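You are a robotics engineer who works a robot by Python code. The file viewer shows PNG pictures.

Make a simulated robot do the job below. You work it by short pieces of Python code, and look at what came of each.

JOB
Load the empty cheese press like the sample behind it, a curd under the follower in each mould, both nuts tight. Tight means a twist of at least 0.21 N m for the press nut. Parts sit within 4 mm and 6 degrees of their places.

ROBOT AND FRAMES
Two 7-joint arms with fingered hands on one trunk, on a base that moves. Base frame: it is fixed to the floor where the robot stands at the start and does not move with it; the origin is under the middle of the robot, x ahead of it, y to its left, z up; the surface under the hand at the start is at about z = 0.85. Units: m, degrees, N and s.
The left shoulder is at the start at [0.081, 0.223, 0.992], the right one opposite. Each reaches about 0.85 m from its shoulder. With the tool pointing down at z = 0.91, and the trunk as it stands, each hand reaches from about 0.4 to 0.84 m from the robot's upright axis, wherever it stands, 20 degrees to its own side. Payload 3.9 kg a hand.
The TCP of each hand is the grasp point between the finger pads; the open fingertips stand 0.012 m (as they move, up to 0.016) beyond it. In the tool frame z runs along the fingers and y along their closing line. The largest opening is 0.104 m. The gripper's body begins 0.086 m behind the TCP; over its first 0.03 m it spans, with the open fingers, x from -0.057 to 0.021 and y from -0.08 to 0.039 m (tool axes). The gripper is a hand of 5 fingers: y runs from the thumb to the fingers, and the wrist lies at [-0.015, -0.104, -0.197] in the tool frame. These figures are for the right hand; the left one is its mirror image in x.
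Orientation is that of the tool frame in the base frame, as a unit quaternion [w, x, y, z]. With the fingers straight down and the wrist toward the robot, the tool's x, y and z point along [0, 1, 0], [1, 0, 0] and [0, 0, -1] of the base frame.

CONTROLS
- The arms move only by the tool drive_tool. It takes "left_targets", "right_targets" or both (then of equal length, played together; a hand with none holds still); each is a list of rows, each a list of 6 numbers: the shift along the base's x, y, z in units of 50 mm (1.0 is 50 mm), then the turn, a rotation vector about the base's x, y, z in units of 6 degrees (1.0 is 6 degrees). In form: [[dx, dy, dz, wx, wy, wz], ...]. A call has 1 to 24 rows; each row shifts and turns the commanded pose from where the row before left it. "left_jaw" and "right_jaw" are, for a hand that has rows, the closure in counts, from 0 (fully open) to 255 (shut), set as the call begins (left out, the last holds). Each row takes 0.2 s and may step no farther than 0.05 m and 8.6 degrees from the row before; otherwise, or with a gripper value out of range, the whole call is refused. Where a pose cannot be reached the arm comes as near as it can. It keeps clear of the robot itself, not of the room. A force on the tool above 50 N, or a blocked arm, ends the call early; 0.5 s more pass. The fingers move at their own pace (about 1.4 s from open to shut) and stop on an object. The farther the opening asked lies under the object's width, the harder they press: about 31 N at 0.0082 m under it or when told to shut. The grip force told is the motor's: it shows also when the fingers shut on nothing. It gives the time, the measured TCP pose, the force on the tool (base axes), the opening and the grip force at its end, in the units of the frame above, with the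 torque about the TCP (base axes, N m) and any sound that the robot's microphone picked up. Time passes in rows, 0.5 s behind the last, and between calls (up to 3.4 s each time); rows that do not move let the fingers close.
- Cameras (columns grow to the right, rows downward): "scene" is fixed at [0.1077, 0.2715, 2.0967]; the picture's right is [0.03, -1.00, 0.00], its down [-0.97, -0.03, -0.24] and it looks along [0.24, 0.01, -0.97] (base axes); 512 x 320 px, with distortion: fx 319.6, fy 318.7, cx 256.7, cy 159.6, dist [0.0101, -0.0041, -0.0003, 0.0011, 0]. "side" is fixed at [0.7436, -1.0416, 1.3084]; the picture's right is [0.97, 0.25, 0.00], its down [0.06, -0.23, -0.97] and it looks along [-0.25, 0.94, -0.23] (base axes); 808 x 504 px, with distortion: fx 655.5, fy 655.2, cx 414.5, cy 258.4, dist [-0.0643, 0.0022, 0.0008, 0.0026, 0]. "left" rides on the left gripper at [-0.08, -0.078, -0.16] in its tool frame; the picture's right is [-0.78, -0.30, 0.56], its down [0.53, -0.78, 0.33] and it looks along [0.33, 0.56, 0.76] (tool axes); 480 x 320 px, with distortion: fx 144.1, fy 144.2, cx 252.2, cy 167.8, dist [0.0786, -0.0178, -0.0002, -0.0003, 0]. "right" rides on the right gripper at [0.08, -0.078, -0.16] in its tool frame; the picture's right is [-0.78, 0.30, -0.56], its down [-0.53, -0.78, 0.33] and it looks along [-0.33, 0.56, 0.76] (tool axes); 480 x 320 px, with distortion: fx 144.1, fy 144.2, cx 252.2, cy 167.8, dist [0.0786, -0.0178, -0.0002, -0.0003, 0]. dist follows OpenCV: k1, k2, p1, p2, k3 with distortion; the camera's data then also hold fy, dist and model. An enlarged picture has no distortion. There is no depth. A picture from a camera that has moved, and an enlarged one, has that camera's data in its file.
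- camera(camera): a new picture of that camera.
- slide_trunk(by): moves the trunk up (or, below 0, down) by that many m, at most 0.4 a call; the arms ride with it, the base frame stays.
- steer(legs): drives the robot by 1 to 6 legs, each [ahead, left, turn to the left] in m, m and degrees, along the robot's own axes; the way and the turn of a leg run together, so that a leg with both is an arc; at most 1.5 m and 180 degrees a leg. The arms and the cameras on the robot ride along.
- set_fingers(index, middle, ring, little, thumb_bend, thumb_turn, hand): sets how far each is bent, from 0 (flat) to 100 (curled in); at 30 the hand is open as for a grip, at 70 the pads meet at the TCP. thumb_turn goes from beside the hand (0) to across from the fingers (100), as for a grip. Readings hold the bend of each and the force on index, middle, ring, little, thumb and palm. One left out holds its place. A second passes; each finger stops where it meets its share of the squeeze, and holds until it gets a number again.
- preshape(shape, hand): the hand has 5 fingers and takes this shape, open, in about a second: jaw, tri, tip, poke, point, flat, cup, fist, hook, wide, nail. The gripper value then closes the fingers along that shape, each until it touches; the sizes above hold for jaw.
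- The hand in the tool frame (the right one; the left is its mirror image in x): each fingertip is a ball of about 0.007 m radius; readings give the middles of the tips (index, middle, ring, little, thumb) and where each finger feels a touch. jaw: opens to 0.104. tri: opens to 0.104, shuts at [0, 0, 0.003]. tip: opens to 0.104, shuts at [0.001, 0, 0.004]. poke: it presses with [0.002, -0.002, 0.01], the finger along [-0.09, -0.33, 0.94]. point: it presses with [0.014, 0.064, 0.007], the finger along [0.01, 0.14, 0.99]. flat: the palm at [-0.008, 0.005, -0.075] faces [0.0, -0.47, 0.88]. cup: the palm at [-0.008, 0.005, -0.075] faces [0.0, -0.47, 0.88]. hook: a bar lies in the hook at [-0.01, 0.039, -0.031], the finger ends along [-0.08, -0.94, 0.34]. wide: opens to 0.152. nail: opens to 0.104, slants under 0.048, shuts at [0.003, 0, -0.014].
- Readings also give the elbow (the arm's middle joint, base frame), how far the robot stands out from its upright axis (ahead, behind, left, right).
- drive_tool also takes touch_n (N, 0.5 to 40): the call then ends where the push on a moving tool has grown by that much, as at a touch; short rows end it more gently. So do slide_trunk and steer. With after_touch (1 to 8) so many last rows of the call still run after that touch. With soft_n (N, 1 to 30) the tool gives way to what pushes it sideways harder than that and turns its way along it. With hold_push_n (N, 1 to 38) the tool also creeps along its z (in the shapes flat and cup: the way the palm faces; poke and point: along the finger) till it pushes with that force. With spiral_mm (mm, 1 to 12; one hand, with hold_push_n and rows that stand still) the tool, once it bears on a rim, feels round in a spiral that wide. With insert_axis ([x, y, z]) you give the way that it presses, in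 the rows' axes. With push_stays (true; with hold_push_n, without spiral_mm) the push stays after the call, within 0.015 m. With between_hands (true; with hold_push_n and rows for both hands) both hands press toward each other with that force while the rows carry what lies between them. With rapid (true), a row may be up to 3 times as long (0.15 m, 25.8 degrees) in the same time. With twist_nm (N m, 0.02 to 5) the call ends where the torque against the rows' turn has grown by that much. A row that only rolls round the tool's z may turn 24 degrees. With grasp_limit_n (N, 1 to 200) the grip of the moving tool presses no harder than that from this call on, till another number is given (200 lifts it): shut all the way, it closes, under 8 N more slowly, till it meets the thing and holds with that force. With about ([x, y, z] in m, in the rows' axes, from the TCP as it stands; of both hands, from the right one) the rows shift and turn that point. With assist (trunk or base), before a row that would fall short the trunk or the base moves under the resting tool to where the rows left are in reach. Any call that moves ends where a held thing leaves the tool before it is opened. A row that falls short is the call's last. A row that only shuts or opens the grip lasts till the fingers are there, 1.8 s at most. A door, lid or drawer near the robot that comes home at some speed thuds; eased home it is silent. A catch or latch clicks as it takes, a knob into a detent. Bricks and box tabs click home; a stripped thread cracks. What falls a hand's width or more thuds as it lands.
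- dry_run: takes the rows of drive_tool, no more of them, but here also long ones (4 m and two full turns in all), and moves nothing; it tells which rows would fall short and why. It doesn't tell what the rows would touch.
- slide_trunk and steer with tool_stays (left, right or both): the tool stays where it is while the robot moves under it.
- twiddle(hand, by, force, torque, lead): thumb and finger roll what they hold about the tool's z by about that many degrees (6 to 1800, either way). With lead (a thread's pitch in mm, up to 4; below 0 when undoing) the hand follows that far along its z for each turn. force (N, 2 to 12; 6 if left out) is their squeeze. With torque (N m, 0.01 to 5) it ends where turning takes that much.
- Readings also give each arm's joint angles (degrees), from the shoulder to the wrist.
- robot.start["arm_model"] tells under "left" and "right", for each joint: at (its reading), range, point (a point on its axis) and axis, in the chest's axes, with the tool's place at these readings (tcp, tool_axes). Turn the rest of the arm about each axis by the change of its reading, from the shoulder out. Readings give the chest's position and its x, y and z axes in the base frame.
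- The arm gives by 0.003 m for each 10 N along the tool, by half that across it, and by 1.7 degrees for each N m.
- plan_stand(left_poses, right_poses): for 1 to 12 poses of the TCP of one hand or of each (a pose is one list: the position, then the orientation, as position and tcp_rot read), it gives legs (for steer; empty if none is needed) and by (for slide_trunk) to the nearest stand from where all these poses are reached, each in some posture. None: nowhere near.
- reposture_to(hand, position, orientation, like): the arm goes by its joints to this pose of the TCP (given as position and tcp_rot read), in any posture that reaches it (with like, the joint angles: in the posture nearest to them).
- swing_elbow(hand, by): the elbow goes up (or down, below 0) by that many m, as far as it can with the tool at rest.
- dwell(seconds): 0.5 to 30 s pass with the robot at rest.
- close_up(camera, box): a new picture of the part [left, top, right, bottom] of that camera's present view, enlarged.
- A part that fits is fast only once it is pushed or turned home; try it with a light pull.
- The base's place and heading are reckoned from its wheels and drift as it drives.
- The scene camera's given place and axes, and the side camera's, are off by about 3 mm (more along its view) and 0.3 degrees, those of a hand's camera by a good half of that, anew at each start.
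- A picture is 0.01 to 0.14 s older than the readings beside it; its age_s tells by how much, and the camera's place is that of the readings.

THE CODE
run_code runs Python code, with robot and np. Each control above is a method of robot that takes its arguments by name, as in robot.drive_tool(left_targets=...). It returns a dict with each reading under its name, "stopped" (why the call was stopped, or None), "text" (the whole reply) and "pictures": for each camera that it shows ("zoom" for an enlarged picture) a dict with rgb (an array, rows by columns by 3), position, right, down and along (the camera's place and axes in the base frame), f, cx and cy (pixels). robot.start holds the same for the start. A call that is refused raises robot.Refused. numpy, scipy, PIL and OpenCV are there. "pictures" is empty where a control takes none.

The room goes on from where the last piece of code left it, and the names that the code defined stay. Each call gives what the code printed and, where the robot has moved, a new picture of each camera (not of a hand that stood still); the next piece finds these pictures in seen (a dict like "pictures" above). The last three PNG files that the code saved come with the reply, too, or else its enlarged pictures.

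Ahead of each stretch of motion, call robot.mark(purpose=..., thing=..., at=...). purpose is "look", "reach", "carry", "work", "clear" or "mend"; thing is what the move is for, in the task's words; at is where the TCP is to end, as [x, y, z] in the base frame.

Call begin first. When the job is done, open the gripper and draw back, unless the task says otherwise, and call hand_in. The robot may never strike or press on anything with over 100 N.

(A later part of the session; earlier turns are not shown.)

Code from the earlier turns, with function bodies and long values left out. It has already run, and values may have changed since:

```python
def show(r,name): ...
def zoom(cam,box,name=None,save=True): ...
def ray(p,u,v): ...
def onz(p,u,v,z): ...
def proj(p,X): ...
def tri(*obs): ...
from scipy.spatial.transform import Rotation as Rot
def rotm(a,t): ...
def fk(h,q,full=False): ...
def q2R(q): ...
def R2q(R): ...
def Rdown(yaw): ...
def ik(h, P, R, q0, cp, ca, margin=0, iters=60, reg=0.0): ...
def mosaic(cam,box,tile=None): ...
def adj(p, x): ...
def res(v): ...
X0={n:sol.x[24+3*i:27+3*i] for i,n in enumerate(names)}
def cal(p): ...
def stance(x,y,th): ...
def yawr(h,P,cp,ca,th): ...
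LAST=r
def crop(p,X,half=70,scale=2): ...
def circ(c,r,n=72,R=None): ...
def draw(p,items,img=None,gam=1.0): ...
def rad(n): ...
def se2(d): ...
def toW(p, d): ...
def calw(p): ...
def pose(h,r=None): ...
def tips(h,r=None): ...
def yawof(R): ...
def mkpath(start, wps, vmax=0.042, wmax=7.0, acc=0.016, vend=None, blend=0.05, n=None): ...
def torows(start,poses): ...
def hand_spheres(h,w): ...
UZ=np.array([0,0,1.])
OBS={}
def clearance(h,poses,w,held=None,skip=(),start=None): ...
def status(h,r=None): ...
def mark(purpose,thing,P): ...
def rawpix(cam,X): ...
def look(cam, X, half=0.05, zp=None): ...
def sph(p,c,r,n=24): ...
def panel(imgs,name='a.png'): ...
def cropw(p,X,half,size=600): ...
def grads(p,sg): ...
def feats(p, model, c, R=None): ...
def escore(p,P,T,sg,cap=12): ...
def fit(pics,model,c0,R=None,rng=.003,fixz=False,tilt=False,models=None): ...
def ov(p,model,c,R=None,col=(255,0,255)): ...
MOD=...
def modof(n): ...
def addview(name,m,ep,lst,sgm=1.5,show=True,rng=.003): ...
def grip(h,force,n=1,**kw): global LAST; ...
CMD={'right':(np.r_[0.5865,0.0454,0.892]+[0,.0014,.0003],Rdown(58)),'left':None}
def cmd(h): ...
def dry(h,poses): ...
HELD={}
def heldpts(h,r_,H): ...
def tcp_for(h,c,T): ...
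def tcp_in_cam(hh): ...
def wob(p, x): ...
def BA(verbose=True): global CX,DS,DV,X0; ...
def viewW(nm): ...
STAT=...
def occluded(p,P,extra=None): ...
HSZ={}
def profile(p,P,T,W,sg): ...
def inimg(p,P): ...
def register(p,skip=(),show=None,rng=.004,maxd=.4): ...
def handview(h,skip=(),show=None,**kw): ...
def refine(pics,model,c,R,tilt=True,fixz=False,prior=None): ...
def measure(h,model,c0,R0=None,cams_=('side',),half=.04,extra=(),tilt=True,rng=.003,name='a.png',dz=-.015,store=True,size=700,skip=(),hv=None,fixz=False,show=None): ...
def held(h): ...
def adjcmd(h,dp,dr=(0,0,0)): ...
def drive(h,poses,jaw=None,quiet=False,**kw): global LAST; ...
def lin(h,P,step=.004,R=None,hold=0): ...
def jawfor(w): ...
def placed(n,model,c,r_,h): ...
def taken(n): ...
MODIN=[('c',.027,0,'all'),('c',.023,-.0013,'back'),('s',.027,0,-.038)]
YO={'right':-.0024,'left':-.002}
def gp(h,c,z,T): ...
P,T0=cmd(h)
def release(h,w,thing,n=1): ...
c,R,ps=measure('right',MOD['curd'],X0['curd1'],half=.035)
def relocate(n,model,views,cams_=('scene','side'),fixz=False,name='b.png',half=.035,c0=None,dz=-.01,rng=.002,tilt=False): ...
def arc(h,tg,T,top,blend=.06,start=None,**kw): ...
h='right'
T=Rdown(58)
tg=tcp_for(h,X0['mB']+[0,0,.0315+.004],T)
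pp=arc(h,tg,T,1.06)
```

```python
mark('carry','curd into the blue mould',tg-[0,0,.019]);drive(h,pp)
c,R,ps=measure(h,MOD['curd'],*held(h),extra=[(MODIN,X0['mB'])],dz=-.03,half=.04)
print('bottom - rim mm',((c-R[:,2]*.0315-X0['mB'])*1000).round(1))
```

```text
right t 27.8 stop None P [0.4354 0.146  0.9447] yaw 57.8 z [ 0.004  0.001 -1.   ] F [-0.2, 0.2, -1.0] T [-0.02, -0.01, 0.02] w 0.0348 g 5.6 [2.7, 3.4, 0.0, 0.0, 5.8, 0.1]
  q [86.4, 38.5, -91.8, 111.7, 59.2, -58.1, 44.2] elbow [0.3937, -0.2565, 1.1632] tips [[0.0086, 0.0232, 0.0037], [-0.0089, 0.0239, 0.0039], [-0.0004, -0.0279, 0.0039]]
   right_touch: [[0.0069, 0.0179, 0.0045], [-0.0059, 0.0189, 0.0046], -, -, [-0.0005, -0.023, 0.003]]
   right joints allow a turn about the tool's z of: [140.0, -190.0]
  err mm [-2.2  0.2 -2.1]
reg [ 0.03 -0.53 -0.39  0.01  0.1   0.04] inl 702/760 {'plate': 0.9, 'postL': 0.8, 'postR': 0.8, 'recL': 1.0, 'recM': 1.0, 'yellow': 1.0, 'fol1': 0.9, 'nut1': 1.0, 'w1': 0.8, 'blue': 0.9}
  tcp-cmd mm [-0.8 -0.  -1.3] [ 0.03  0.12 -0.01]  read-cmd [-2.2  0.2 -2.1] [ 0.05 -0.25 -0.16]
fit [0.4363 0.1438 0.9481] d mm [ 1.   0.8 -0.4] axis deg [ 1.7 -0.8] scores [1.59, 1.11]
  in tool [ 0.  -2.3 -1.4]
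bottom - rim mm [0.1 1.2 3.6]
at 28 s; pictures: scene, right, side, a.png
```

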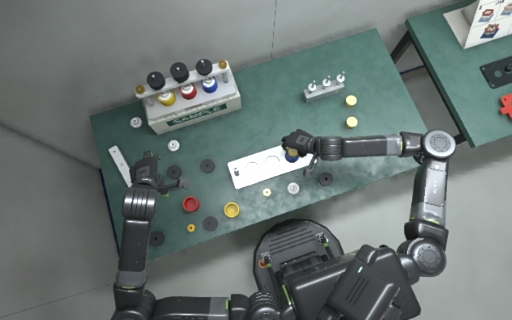

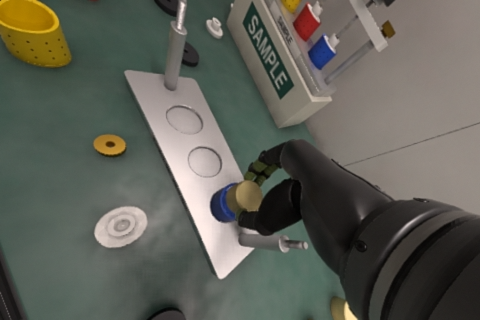

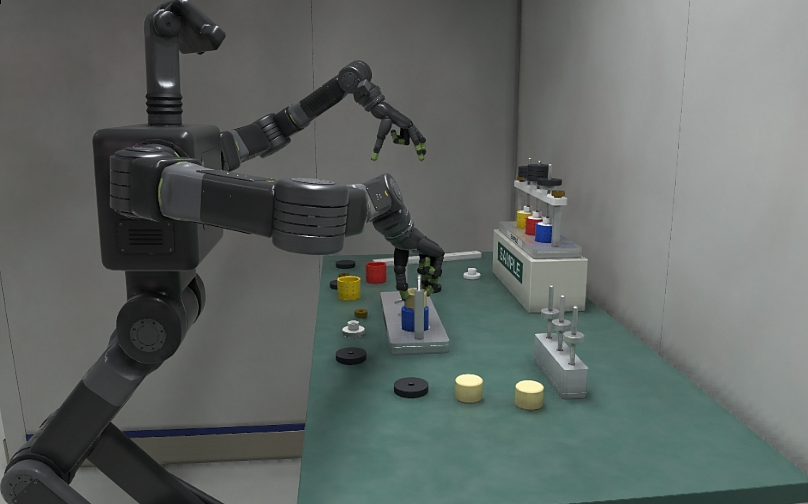

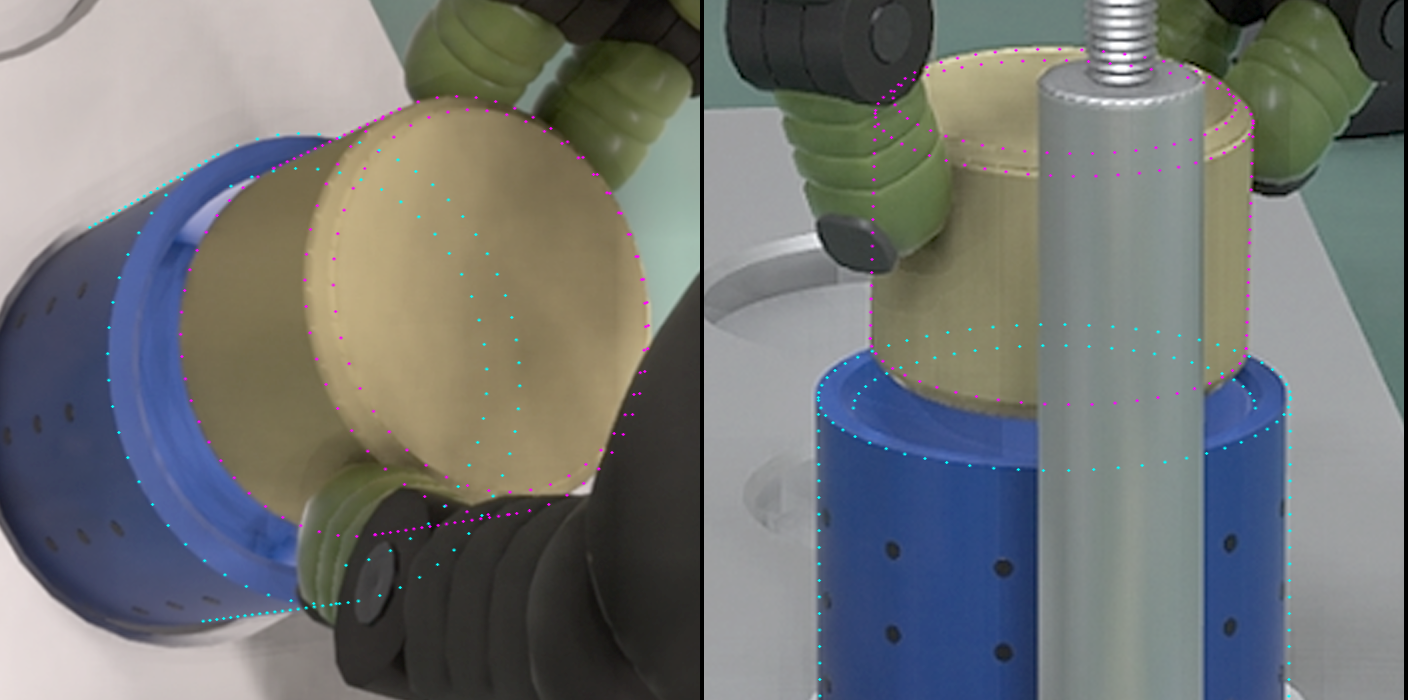

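```python
def insert(h,d,first=.003,step=.006,touch=3,R=None):
    P,T=cmd(h);d=np.array(d,float);T2=T if R is None else R
    a=P+np.r_[d[:2],-min(first,-d[2])];pp=[(a,T2)]
    n=max(1,int(np.ceil((a[2]-(P+d)[2])/step)));pp+=[(a+(P+d-a)*(i+1)/n,T2) for i in range(n)]
    return drive(h,pp,**({'touch_n':touch} if touch else {}))
insert(h,[-.0004,-.0010,-.019])
```

```text
right t 29.1 stop None P [0.4354 0.1456 0.9259] yaw 57.8 z [ 0.002  0.001 -1.   ] F [-0.6, 0.3, 0.1] T [-0.01, 0.0, -0.02] w 0.035 g 5.6 [2.7, 3.4, 0.0, 0.1, 6.2, 0.0]
  q [84.2, 38.5, -92.5, 111.3, 56.5, -56.8, 44.8] elbow [0.3924, -0.2554, 1.1479] tips [[0.0086, 0.0232, 0.0037], [-0.0089, 0.0239, 0.0039], [-0.0004, -0.0279, 0.0039]]
   right_touch: [[0.0064, 0.0181, 0.0039], [-0.0065, 0.0199, 0.0044], -, -, [0.0005, -0.0218, 0.0031]]
   right joints allow a turn about the tool's z of: [140.0, -190.0]
  err mm [-1.8  0.8 -1.9]
at 29 s; pictures: scene, right, side
```

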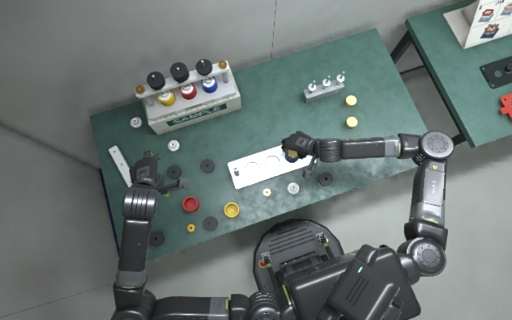

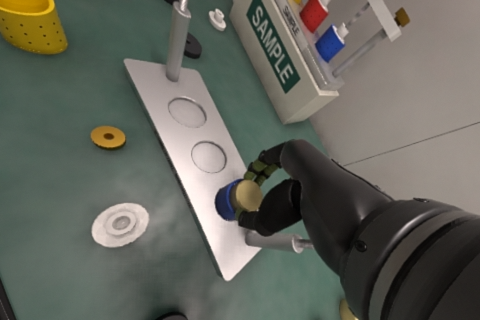

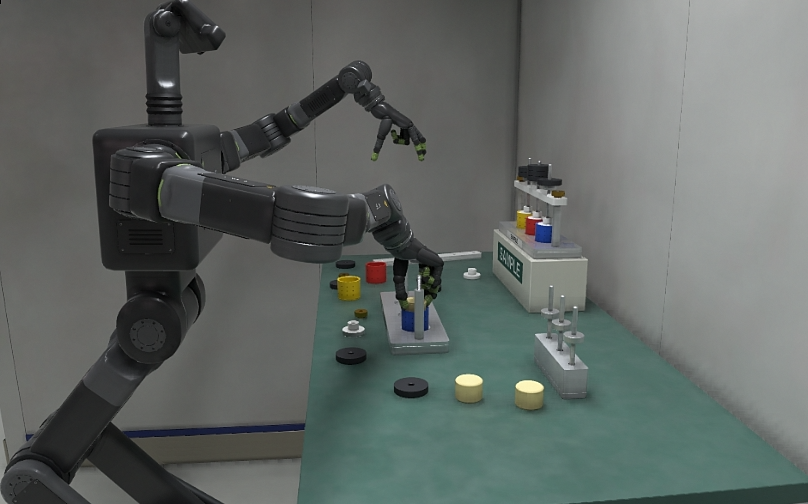

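```python
release('right',.046,'curd in the blue mould')
HELD.pop('right');HSZ.pop('right')
adjcmd('right',(-.9,-.1,-1.1))
h='right';T=Rdown(58);tg=gp(h,X0['fol1'],.8750,T)
pp=arc(h,tg,T,.965,blend=.045);print(clearance(h,pp,.031,skip=('blue','fol1')));dry(h,pp)
p=look('right',X0['mB'],.04);s=look('side',X0['mB'],.04);panel([cropw(p,X0['mB'],.04)['rgb'],cropw(s,X0['mB'],.04)['rgb']])
```

```text
opened 0.0455 [0.0, 0.0, 0.0, 0.0, 0.1, 0.0] [-0.4, 0.0, -0.4] []
[('table', (0.0085, 7, 0)), ('postR', (0.0216, 0, 18)), ('postRsh', (0.0258, 0, 17)), ('base', (0.0268, 7, 10))]
dry 9 every row is in reach
at 31 s; pictures: scene, right, side, a.png
```

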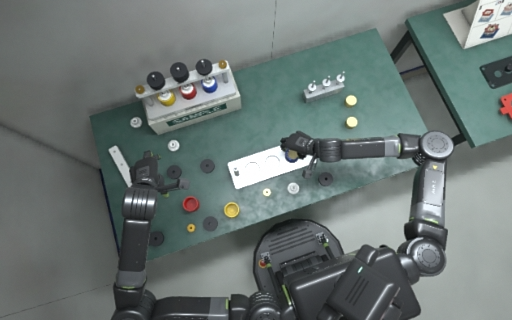

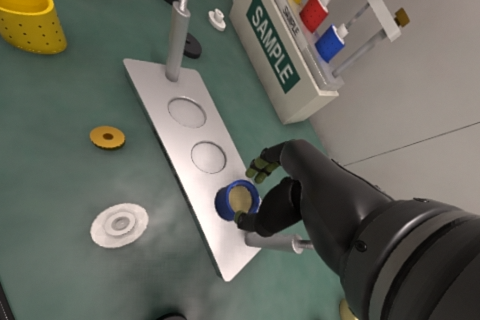

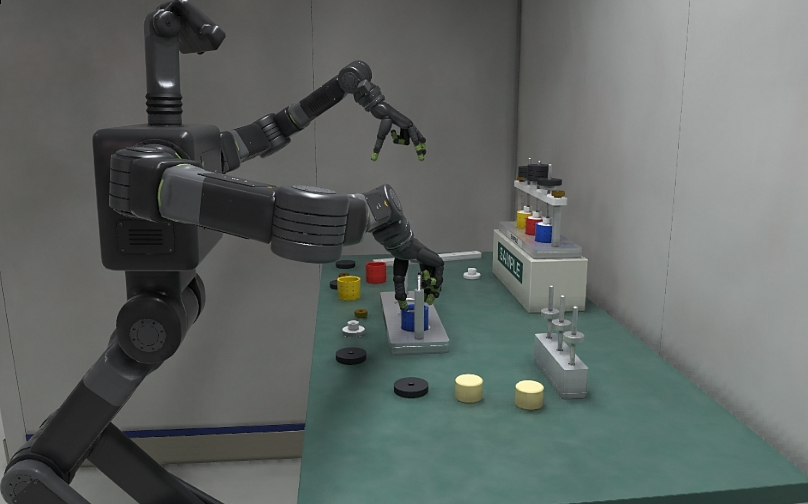

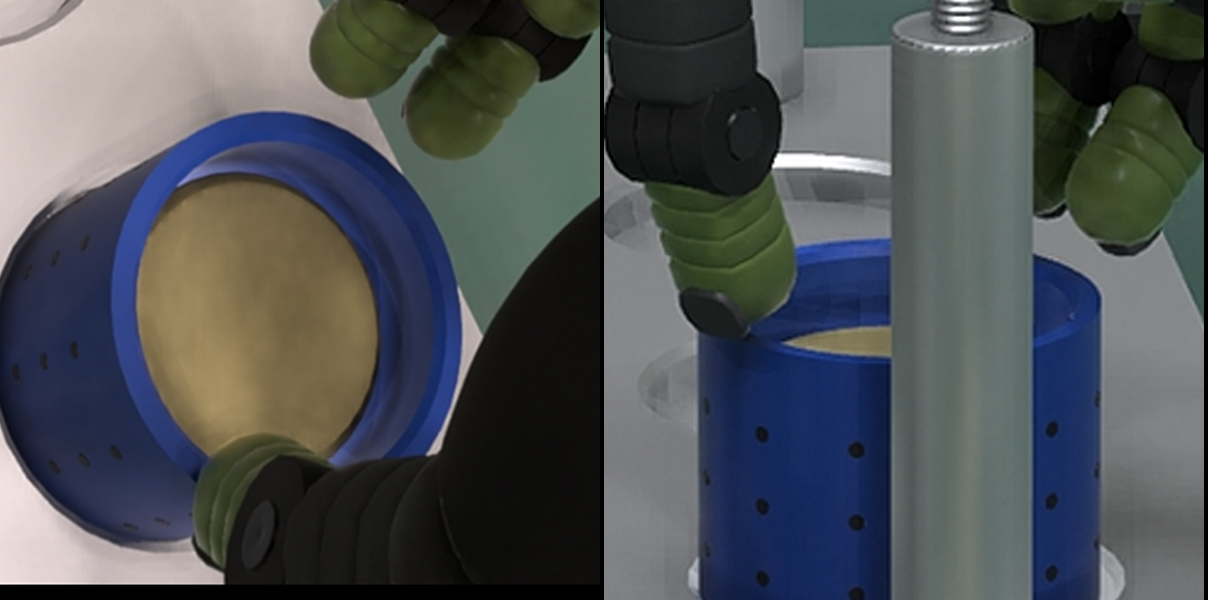

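```python
tg=gp(h,X0['fol1'],.8755,T);pp=arc(h,tg,T,.965,blend=.045)
mark('reach','follower for the blue mould',tg);drive(h,pp);grip(h,8)
taken('fol1');HSZ[h]=(.022,.023)
c,R,ps=measure(h,MOD['fol'],X0['fol1'],half=.03,dz=-.01)
```

```text
right t 33.0 stop None P [0.3087 0.1367 0.8744] yaw 57.8 z [ 0.002  0.001 -1.   ] F [-0.2, -1.0, 0.8] T [0.02, 0.0, -0.02] w 0.0455 g 0.1 [0.0, 0.1, 0.1, 0.0, 0.0, 0.0]
  q [75.2, 34.8, -98.9, 129.3, 33.7, -68.0, 67.9] elbow [0.388, -0.2362, 1.1073] tips [[0.0078, 0.0302, 0.0044], [-0.0089, 0.0293, 0.0037], [-0.0001, -0.0317, 0.0031]]
   right joints allow a turn about the tool's z of: [100.0, -230.0]
  err mm [-1.6  0.6 -1.1]
right t 35.1 stop None P [0.3088 0.1367 0.8746] yaw 57.8 z [ 0.004  0.001 -1.   ] F [-0.2, 0.6, -0.5] T [0.0, -0.02, 0.0] w 0.0108 g 8.3 [4.1, 3.7, 0.0, 0.0, 8.0, 0.1]
  q [75.3, 34.8, -98.9, 129.4, 33.7, -68.0, 67.9] elbow [0.3868, -0.237, 1.1086] tips [[0.0086, 0.0123, 0.0038], [-0.0084, 0.0103, 0.0042], [0.0011, -0.0168, 0.0029]]
   left_mean force: [-0.07, 0.11, 0.06]
   right_mean force: [-0.18, -0.07, 0.15]
   right_touch: [[0.0076, 0.0066, 0.0037], [-0.006, 0.0067, 0.0037], -, -, [0.0022, -0.0123, 0.0035]]
   right joints allow a turn about the tool's z of: [100.0, -230.0]
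reg [0.05 0.29 1.89 0.08 0.23 0.01] inl 424/461 {'plate': 0.9, 'postL': 0.8, 'recL': 0.9, 'recM': 0.7, 'yellow': 1.0, 'nut1': 1.0, 'w1': 1.0}
  tcp-cmd mm [ 0.2 -1.4 -0.4] [ 0.04  0.21 -0.05]  read-cmd [-1.5  0.6 -0.9] [ 0.05 -0.25 -0.16]
fit [0.3079 0.1342 0.8755] d mm [-1.1  0.1 -0.3] axis deg [0.5 0.4] scores [1.52, 1.31]
  in tool [ 1.  -2.9 -0. ]
at 35 s; pictures: scene, right, side, a.png
```

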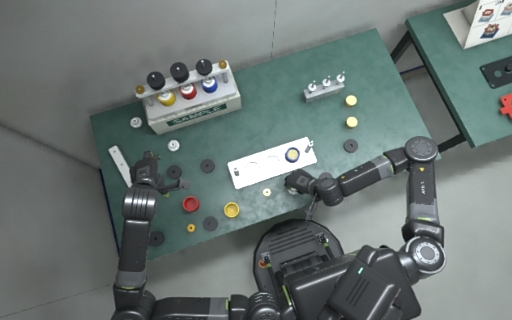

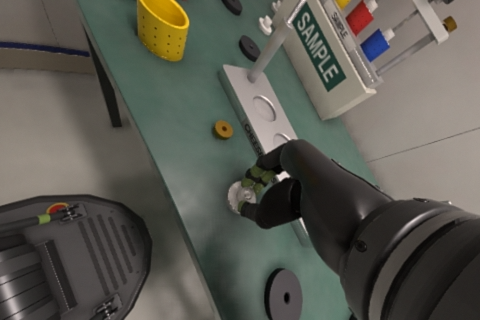

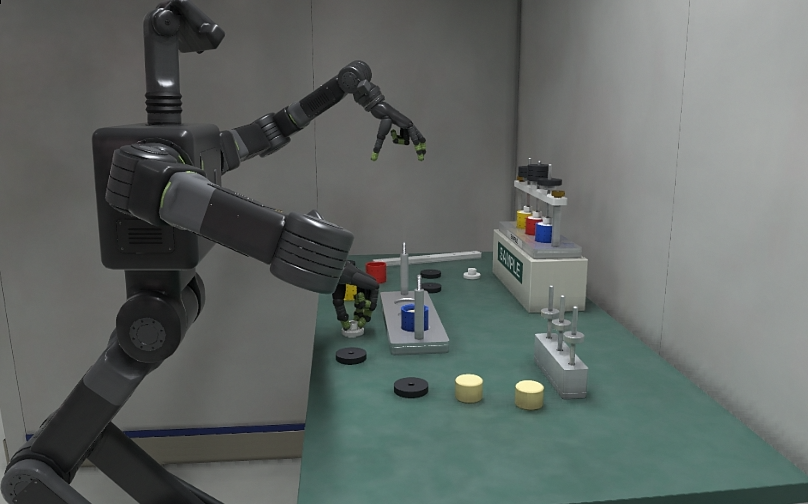

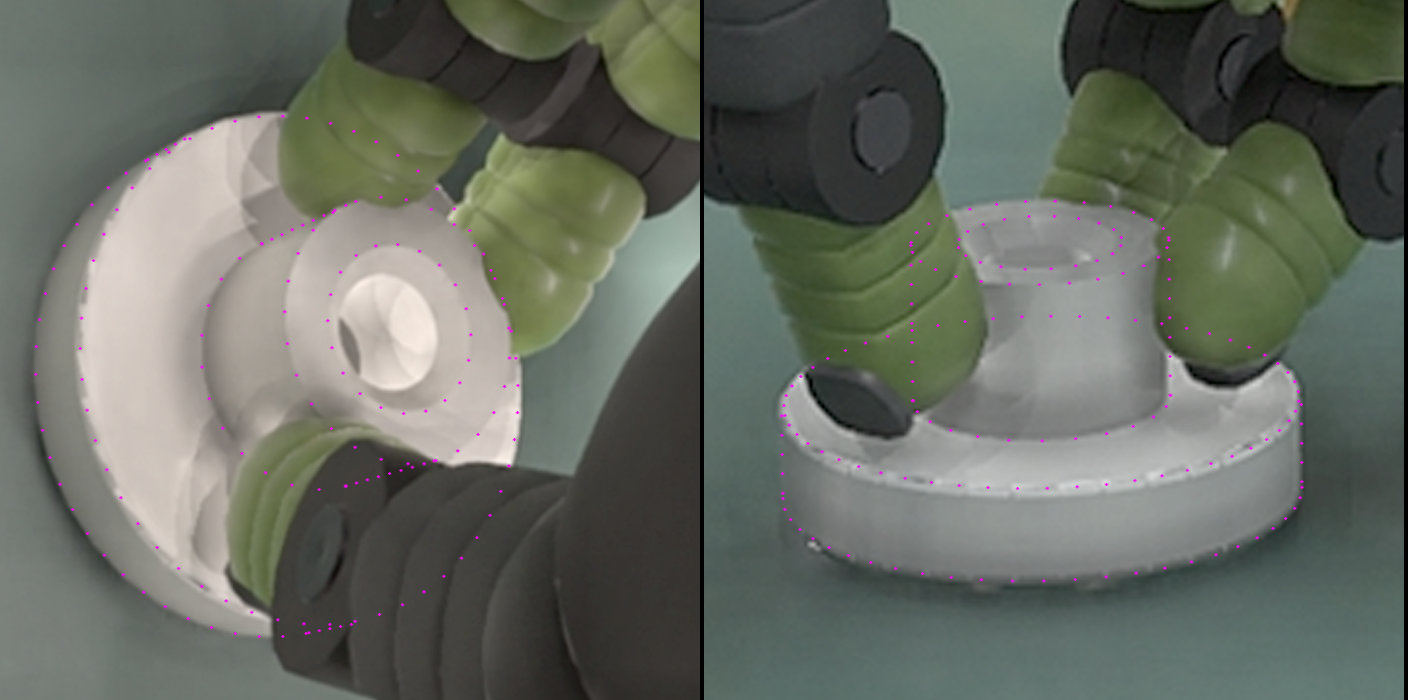

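```python
X0['mB']=relocate('blue',MODIN,[],name=None)
T=Rdown(58);tg=tcp_for(h,X0['mB']+[0,0,.024+.0035],T)
pp=arc(h,tg,T,.975,blend=.045);print(clearance(h,pp,.016,heldpts(h,.022,.024),skip=('table',)))
mark('carry','follower onto the curd in the blue mould',tg-[0,0,.013]);drive(h,pp)
c,R,ps=measure(h,MOD['fol'],*held(h),extra=[(MODIN,X0['mB'])],dz=-.022,half=.035)
print('bottom - rim mm',((c-R[:,2]*.024-X0['mB'])*1000).round(1))
```

```text
blue at [0.4349 0.142  0.9135] d mm [-0.4 -1.1  0.4] axis [-0.  0.] [2.72, 2.18]
[('blue', (0.0032, 7, 68)), ('postR', (0.0213, 7, 18)), ('postRsh', (0.0256, 7, 17)), ('base', (0.0428, 7, 68))]
right t 37.4 stop None P [0.4374 0.1439 0.94  ] yaw 57.8 z [ 0.002 -0.001 -1.   ] F [0.4, -0.3, -0.7] T [0.02, 0.0, 0.02] w 0.0103 g 7.8 [4.3, 3.9, 0.0, 0.1, 7.9, 0.0]
  q [85.8, 38.8, -91.7, 111.7, 58.8, -57.8, 43.9] elbow [0.3911, -0.2572, 1.1593] tips [[0.0086, 0.0123, 0.0038], [-0.0095, 0.0101, 0.0048], [0.0011, -0.0168, 0.0029]]
   right_touch: [[0.0075, 0.0068, 0.0041], [-0.0059, 0.0064, 0.0047], -, -, [0.0026, -0.0115, 0.0035]]
   right joints allow a turn about the tool's z of: [140.0, -190.0]
  err mm [ 0.1  0.1 -1. ]
reg [0.27 1.93 0.39 0.14 0.11 0.  ] inl 534/574 {'plate': 0.9, 'postL': 0.8, 'postR': 0.8, 'recL': 1.0, 'recM': 1.0, 'yellow': 1.0, 'nut1': 1.0, 'w1': 0.8, 'blue': 1.0}
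  tcp-cmd mm [ 0.5 -0.   0.9] [ 0.01  0.15 -0.06]  read-cmd [ 0.1  0.1 -1. ] [-0.03 -0.11 -0.16]
fit [0.4348 0.1435 0.9425] d mm [-0.1  1.5  1.5] axis deg [1.4 0.2] scores [1.61, 0.65]
  in tool [ 1.8 -1.6 -1.5]
bottom - rim mm [-0.6  1.4  5. ]
at 37 s; pictures: scene, right, side, a.png
```

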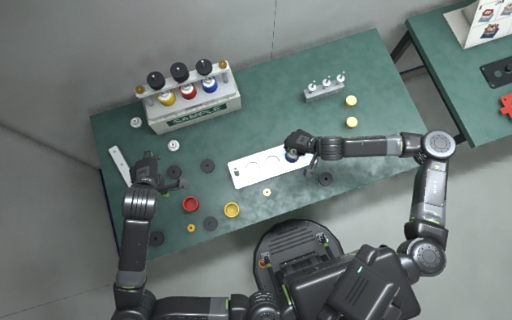

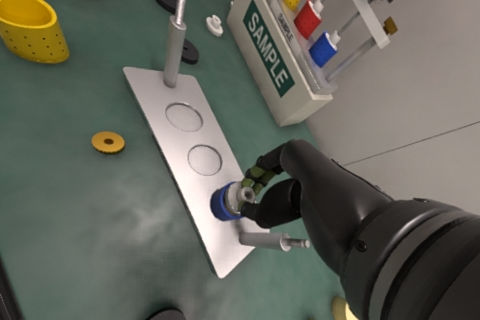

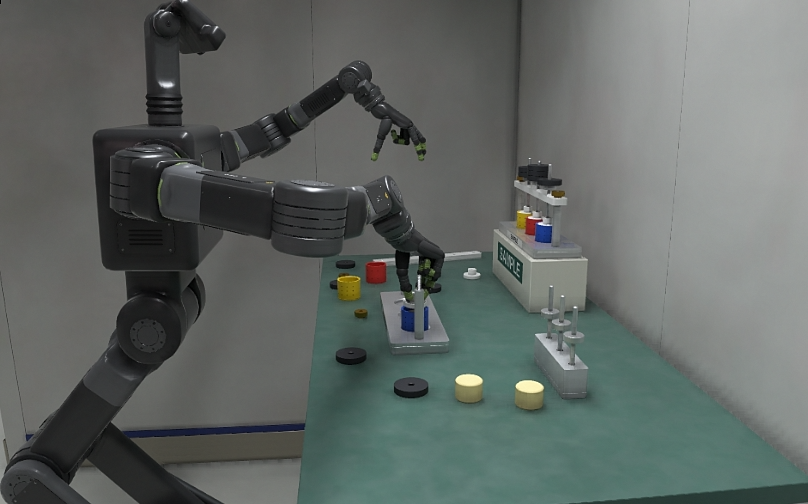

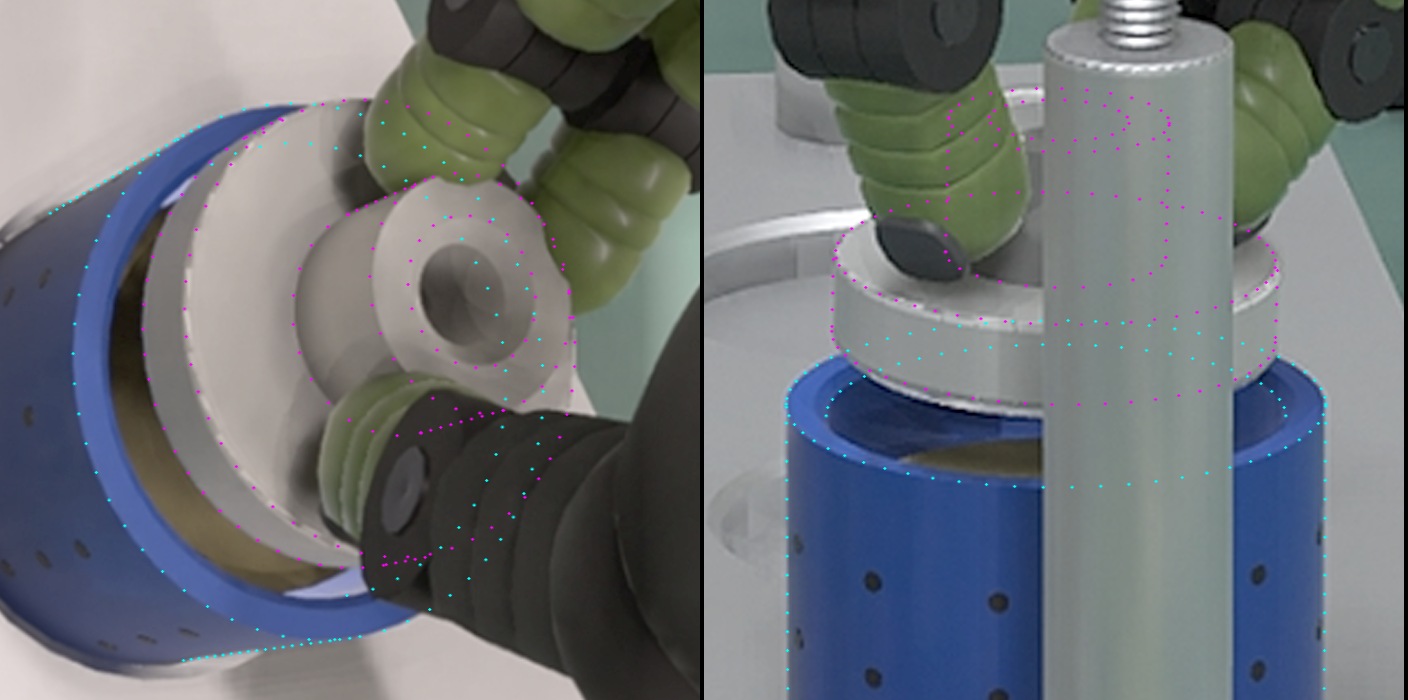

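```python
def level(h,k=1.):
    c,R=held(h);ax=np.cross(R[:,2],UZ);return Rot.from_rotvec(ax*k).as_matrix()@cmd(h)[1]
def lower(h,ctop,first=.003,step=.006,touch=3,k=.8):
    T=level(h,k);tg=tcp_for(h,ctop,T);return insert(h,tg-cmd(h)[0],first,step,touch,T)
lower(h,X0['mB']+[0,0,.024-.0115],touch=2.5,step=.004)
c,R,ps=measure(h,[m for m in MOD['fol'][:5]],*held(h),extra=[(MODIN,X0['mB'])],dz=-.016,half=.035)
print('bottom - rim mm',((c-R[:,2]*.024-X0['mB'])*1000).round(1))
```

```text
right t 39.1 stop stopped in row 5 (right hand): the force on the tool changed by as much as was asked; the commanded pose now lies on the row's line, as far along as the tool got P [0.4366 0.1437 0.9254] yaw 57.8 z [ 0.019  0.001 -1.   ] F [-0.3, -0.7, 0.5] T [0.01, -0.02, 0.0] w 0.0103 g 8.1 [4.3, 4.2, 0.0, 0.0, 8.2, 0.1]
  q [84.0, 38.8, -92.3, 111.8, 55.4, -57.1, 44.9] elbow [0.3884, -0.2594, 1.1526] tips [[0.0086, 0.0123, 0.0038], [-0.0095, 0.0101, 0.0048], [0.0011, -0.0168, 0.0029]]
   right_touch: [[0.0074, 0.0066, 0.0038], [-0.0052, 0.0058, 0.0045], -, -, [0.0022, -0.0119, 0.0031]]
   right joints allow a turn about the tool's z of: [140.0, -190.0]
   stopped in row 5 (right hand): the force on the tool changed by as much as was asked; the commanded pose now lies on the row's line, as far along as the tool got
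  err mm [-0.8  1.4  0.9]
reg [0.35 0.11 0.8  0.05 0.17 0.04] inl 467/496 {'plate': 0.9, 'postL': 0.9, 'postR': 0.8, 'recL': 0.9, 'recM': 1.0, 'yellow': 1.0, 'nut1': 1.0, 'blue': 0.9}
  tcp-cmd mm [ 0.5 -0.   1.5] [-0.2   0.25 -0.09]  read-cmd [-0.8  1.4 -0. ] [-0.13 -0.   -0.16]
fit [0.4354 0.1421 0.9269] d mm [ 0.5  0.1 -0. ] axis deg [-0.1  0.3] scores [1.51, 0.74]
  in tool [ 1.5 -1.3 -1.5]
bottom - rim mm [  0.5  -0.  -10.7]
at 39 s; pictures: scene, right, side, a.png
```

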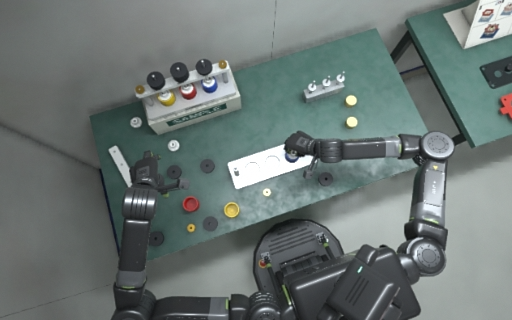

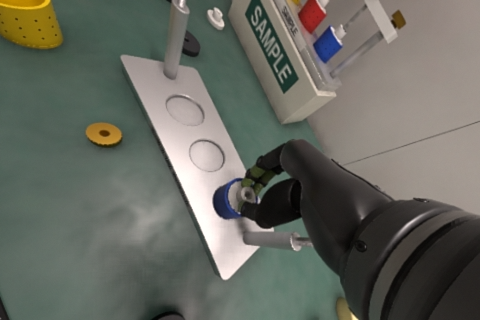

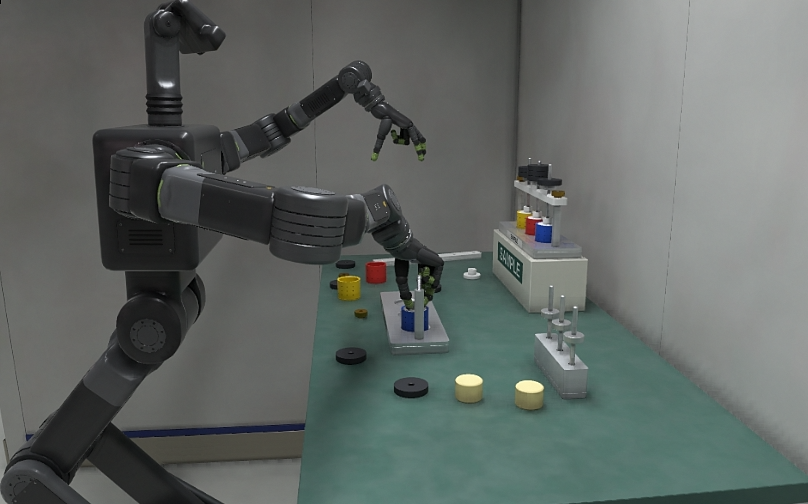

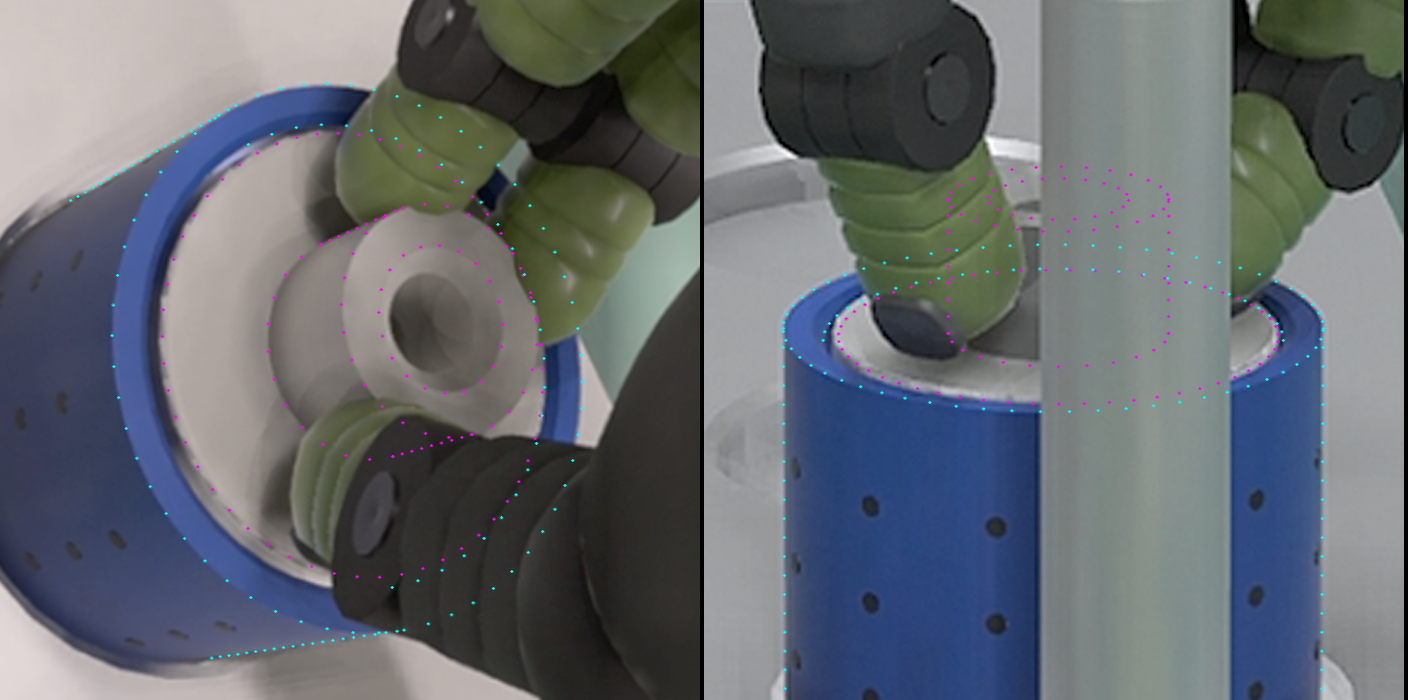

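```python
release('right',.024,'follower in the blue mould')
FOLIN=MOD['fol'][:5]
X0['fB']=c.copy();placed('folB',FOLIN,c,.011,'right');STAT['blue']=([MODIN[0],MODIN[2]],X0['mB'],np.eye(3))
adjcmd('right',(.3,0,.8))
hv=handview('left',maxd=.6)
CMD['left']=((hv['tcp'][0]+pose('left')[0])/2,Rdown((yawof(hv['tcp'][1])+yawof(pose('left')[1]))/2));print(CMD['left'])
def drive2(pl,pr,jl=None,jr=None,**kw):
    global LAST
    n=max(len(pl),len(pr));pl=pl+[pl[-1]]*(n-len(pl));pr=pr+[pr[-1]]*(n-len(pr))
    a=dict(left_targets=torows(cmd('left'),pl),right_targets=torows(cmd('right'),pr))
    if jl is not None:a['left_jaw']=jl
    if jr is not None:a['right_jaw']=jr
    LAST=robot.drive_tool(**a,**kw)
    for h,p in(('left',pl),('right',pr)):
        CMD[h]=None if LAST['stopped'] else p[-1];status(h);print('  err mm',((pose(h)[0]-p[-1][0])*1000).round(1))
Tr=Rdown(40);tgr=gp('right',X0['curd2'],.8822,Tr);pr=arc('right',tgr,Tr,1.06,blend=.07)
Tl=Rdown(5);tgl=gp('left',X0['red'],.8935,Tl);pl=mkpath(cmd('left'),[(tgl+[0,0,.1],Tl),(tgl,Tl)],blend=.08,n=len(pr))
print(clearance('right',pr,.04,skip=('curd2','folB','blue')),clearance('left',pl,.047,skip=('red',)));dry('right',pr);dry('left',pl)
```

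```text
opened 0.0244 [0.0, 0.0, 0.0, 0.0, 0.0, 0.0] [0.8, 0.6, 0.8] []
reg [ 1.37 -1.06 -1.16 -0.03  0.01 -0.09] inl 1215/1340 {'plate': 1.0, 'postL': 0.9, 'recL': 0.8, 'recM': 1.0, 'red': 0.9, 'yellow': 0.9, 'fol2': 0.9, 'nut2': 0.9, 'w3': 0.9, 'w4': 0.9, 'w5': 0.8, 'w6': 1.0}
  tcp-cmd mm [ 1.8  0.3 -0.5] [ 0.17 -0.09 -0.02]  read-cmd [0. 0. 0.] [0. 0. 0.]
(array([0.2822, 0.5604, 1.1689]), array([[-0.3563,  0.9344,  0.    ],
       [ 0.9344,  0.3563,  0.    ],
       [ 0.    ,  0.    , -1.    ]]))
[('table', (0.0157, 15, 0)), ('postR', (0.0199, 0, 18)), ('postRsh', (0.0253, 0, 17)), ('curd3', (0.0278, 15, 10))] [('table', (0.027, 15, 0)), ('nut2', (0.0281, 15, 0)), ('w6', (0.0447, 15, 0)), ('w4', (0.0719, 15, 9))]
dry 17 every row is in reach
dry 17 every row is in reach
at 41 s; pictures: scene, right, side, 611_zoom.png, 612_zoom.png, 613_zoom.png
```

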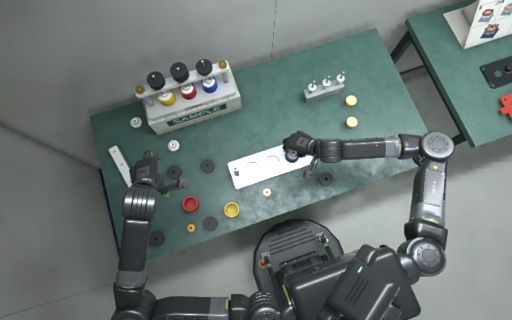

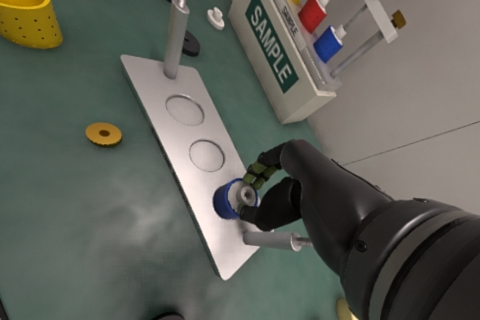

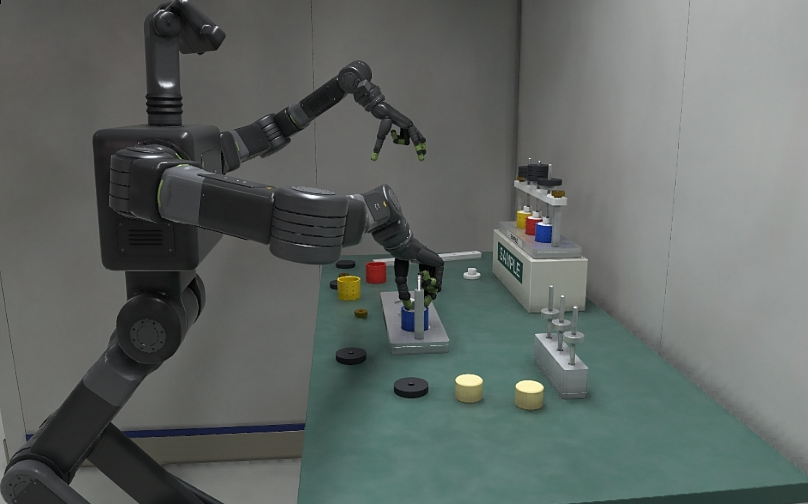

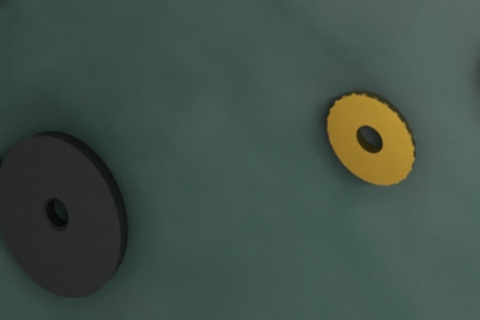

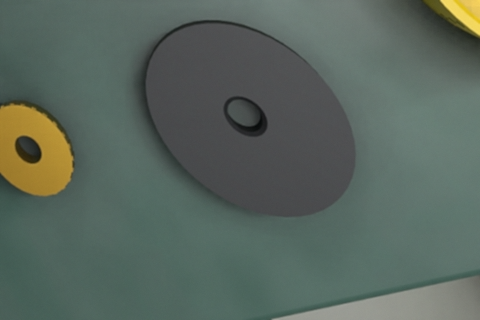

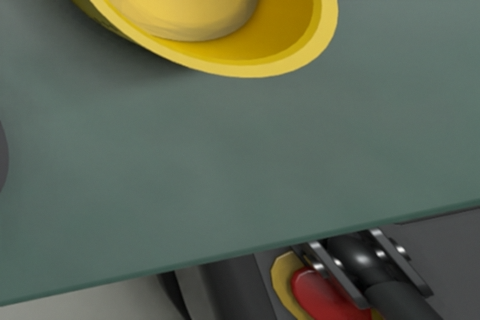

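```python
for yw in(-15,0,15,30,45,60):
    Tr=Rdown(yw);tgr=gp('right',X0['curd3'],.8822,Tr);pr=arc('right',tgr,Tr,1.06,blend=.07)
    print(yw,clearance('right',pr,.04,skip=('curd3','folB','blue','table')))
```

```text
-15 [('postR', (0.0201, 0, 18)), ('postRsh', (0.0258, 0, 17)), ('curd2', (0.0294, 19, 0)), ('rack', (0.0308, 19, 5))]
0 [('rack', (0.0178, 16, 6)), ('postR', (0.02, 0, 18)), ('postRsh', (0.0256, 0, 17)), ('fl3', (0.0269, 17, 7))]
15 [('rack', (0.0062, 15, 6)), ('fl3', (0.0157, 14, 7)), ('postR', (0.0202, 0, 18)), ('postRsh', (0.0258, 0, 17))]
30 [('rack', (0.0036, 15, 6)), ('fl3', (0.0094, 14, 7)), ('postR', (0.0201, 0, 18)), ('pl3', (0.0214, 16, 7))]
45 [('rack', (0.0027, 15, 10)), ('fl3', (0.0108, 14, 11)), ('postR', (0.0201, 0, 18)), ('pl3', (0.0228, 16, 11))]
60 [('rack', (0.0069, 15, 10)), ('fl3', (0.0096, 16, 11)), ('postR', (0.0201, 0, 18)), ('pl3', (0.0215, 13, 11))]
at 41 s; pictures: none, as the robot has not moved
```

```python
Tr=Rdown(-3);tgr=gp('right',X0['curd3'],.8822,Tr);pr=arc('right',tgr,Tr,1.06,blend=.07)
pl=mkpath(cmd('left'),[(tgl+[0,0,.1],Tl),(tgl,Tl)],blend=.08,n=len(pr));dry('right',pr)
mark('reach','red mould (left hand) and next curd (right hand)',tgl)
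drive2(pl,pr,jawfor(.075),jawfor(.06))
grip('left',10);taken('red');HSZ['left']=(.027,.045)
c,R,ps=measure('left',MOD['mould'],X0['red'],half=.04,dz=-.02,rng=.0045)
```

```text
dry 19 every row is in reach
left t 45.5 stop None P [0.2311 0.5206 0.8961] yaw 5.1 z [-0.004 -0.002 -1.   ] F [-0.3, 0.0, -0.3] T [-0.01, 0.0, 0.02] w 0.0753 g 0.0 [0.0, 0.0, 0.0, 0.1, 0.1, 0.0]
  q [73.1, 86.9, -88.2, 117.5, 66.6, -40.8, 24.0] elbow [-0.1575, 0.5612, 1.1722] tips [[-0.0096, 0.0436, 0.0038], [0.0096, 0.0439, 0.0042], [-0.0001, -0.0441, 0.0033]]
   left joints allow a turn about the tool's z of: [190.0, -140.0]
   right joints allow a turn about the tool's z of: [90.0, -90.0]
  err mm [-2.7 -1.8  2.6]
right t 45.5 stop None P [ 0.6814 -0.0974  0.8809] yaw -2.6 z [ 0.001 -0.004 -1.   ] F [0.4, -0.5, -0.2] T [0.07, 0.01, -0.01] w 0.0585 g 0.1 [0.0, 0.0, 0.0, 0.0, 0.0, 0.0]
  q [81.8, 50.5, -93.3, 78.5, 51.6, -58.2, 65.4] elbow [0.3673, -0.3221, 1.1424] tips [[0.0093, 0.0367, 0.004], [-0.0087, 0.0357, 0.0039], [-0.0002, -0.0381, 0.0031]]
   left joints allow a turn about the tool's z of: [190.0, -140.0]
   right joints allow a turn about the tool's z of: [90.0, -90.0]
  err mm [-1.   0.9 -1.3]
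left t 47.0 stop None P [0.2312 0.5206 0.8962] yaw 5.1 z [-0.004 -0.002 -1.   ] F [0.4, -0.7, 0.8] T [0.0, -0.02, -0.01] w 0.0495 g 7.5 [1.2, 0.0, 0.1, 0.0, 1.2, 0.0]
  q [73.1, 86.9, -88.2, 117.5, 66.6, -40.8, 24.0] elbow [-0.1575, 0.5612, 1.1722] tips [[-0.0091, 0.0269, 0.0042], [0.0077, 0.0316, 0.004], [-0.0007, -0.0367, 0.0032]]
   left_mean force: [0.13, 0.2, -0.01]
   left_touch: [[-0.0054, 0.021, 0.0036], -, -, -, [-0.0001, -0.0305, 0.003]]
   right_mean force: [0.32, -0.22, 0.04]
   left joints allow a turn about the tool's z of: [190.0, -140.0]
reg [-0.51 -0.73 -0.3   0.09  0.02  0.07] inl 656/728 {'plate': 0.7, 'postL': 1.0, 'recL': 1.0, 'yellow': 1.0, 'fol2': 0.9, 'nut2': 1.0, 'w3': 0.8, 'w4': 0.0, 'w5': 1.0, 'w6': 0.9}
  tcp-cmd mm [-0.2 -2.3  2.8] [0.1  0.1  0.07]  read-cmd [-2.6 -1.8  2.7] [-0.09  0.24  0.14]
fit [0.229  0.5214 0.8974] d mm [-2.8 -0.8 -0.2] axis deg [ 0.2 -0.1] scores [1.62, 0.73]
  in tool [-0.5 -4.8 -3.9]
at 47 s; pictures: scene, right, left, side, a.png
```

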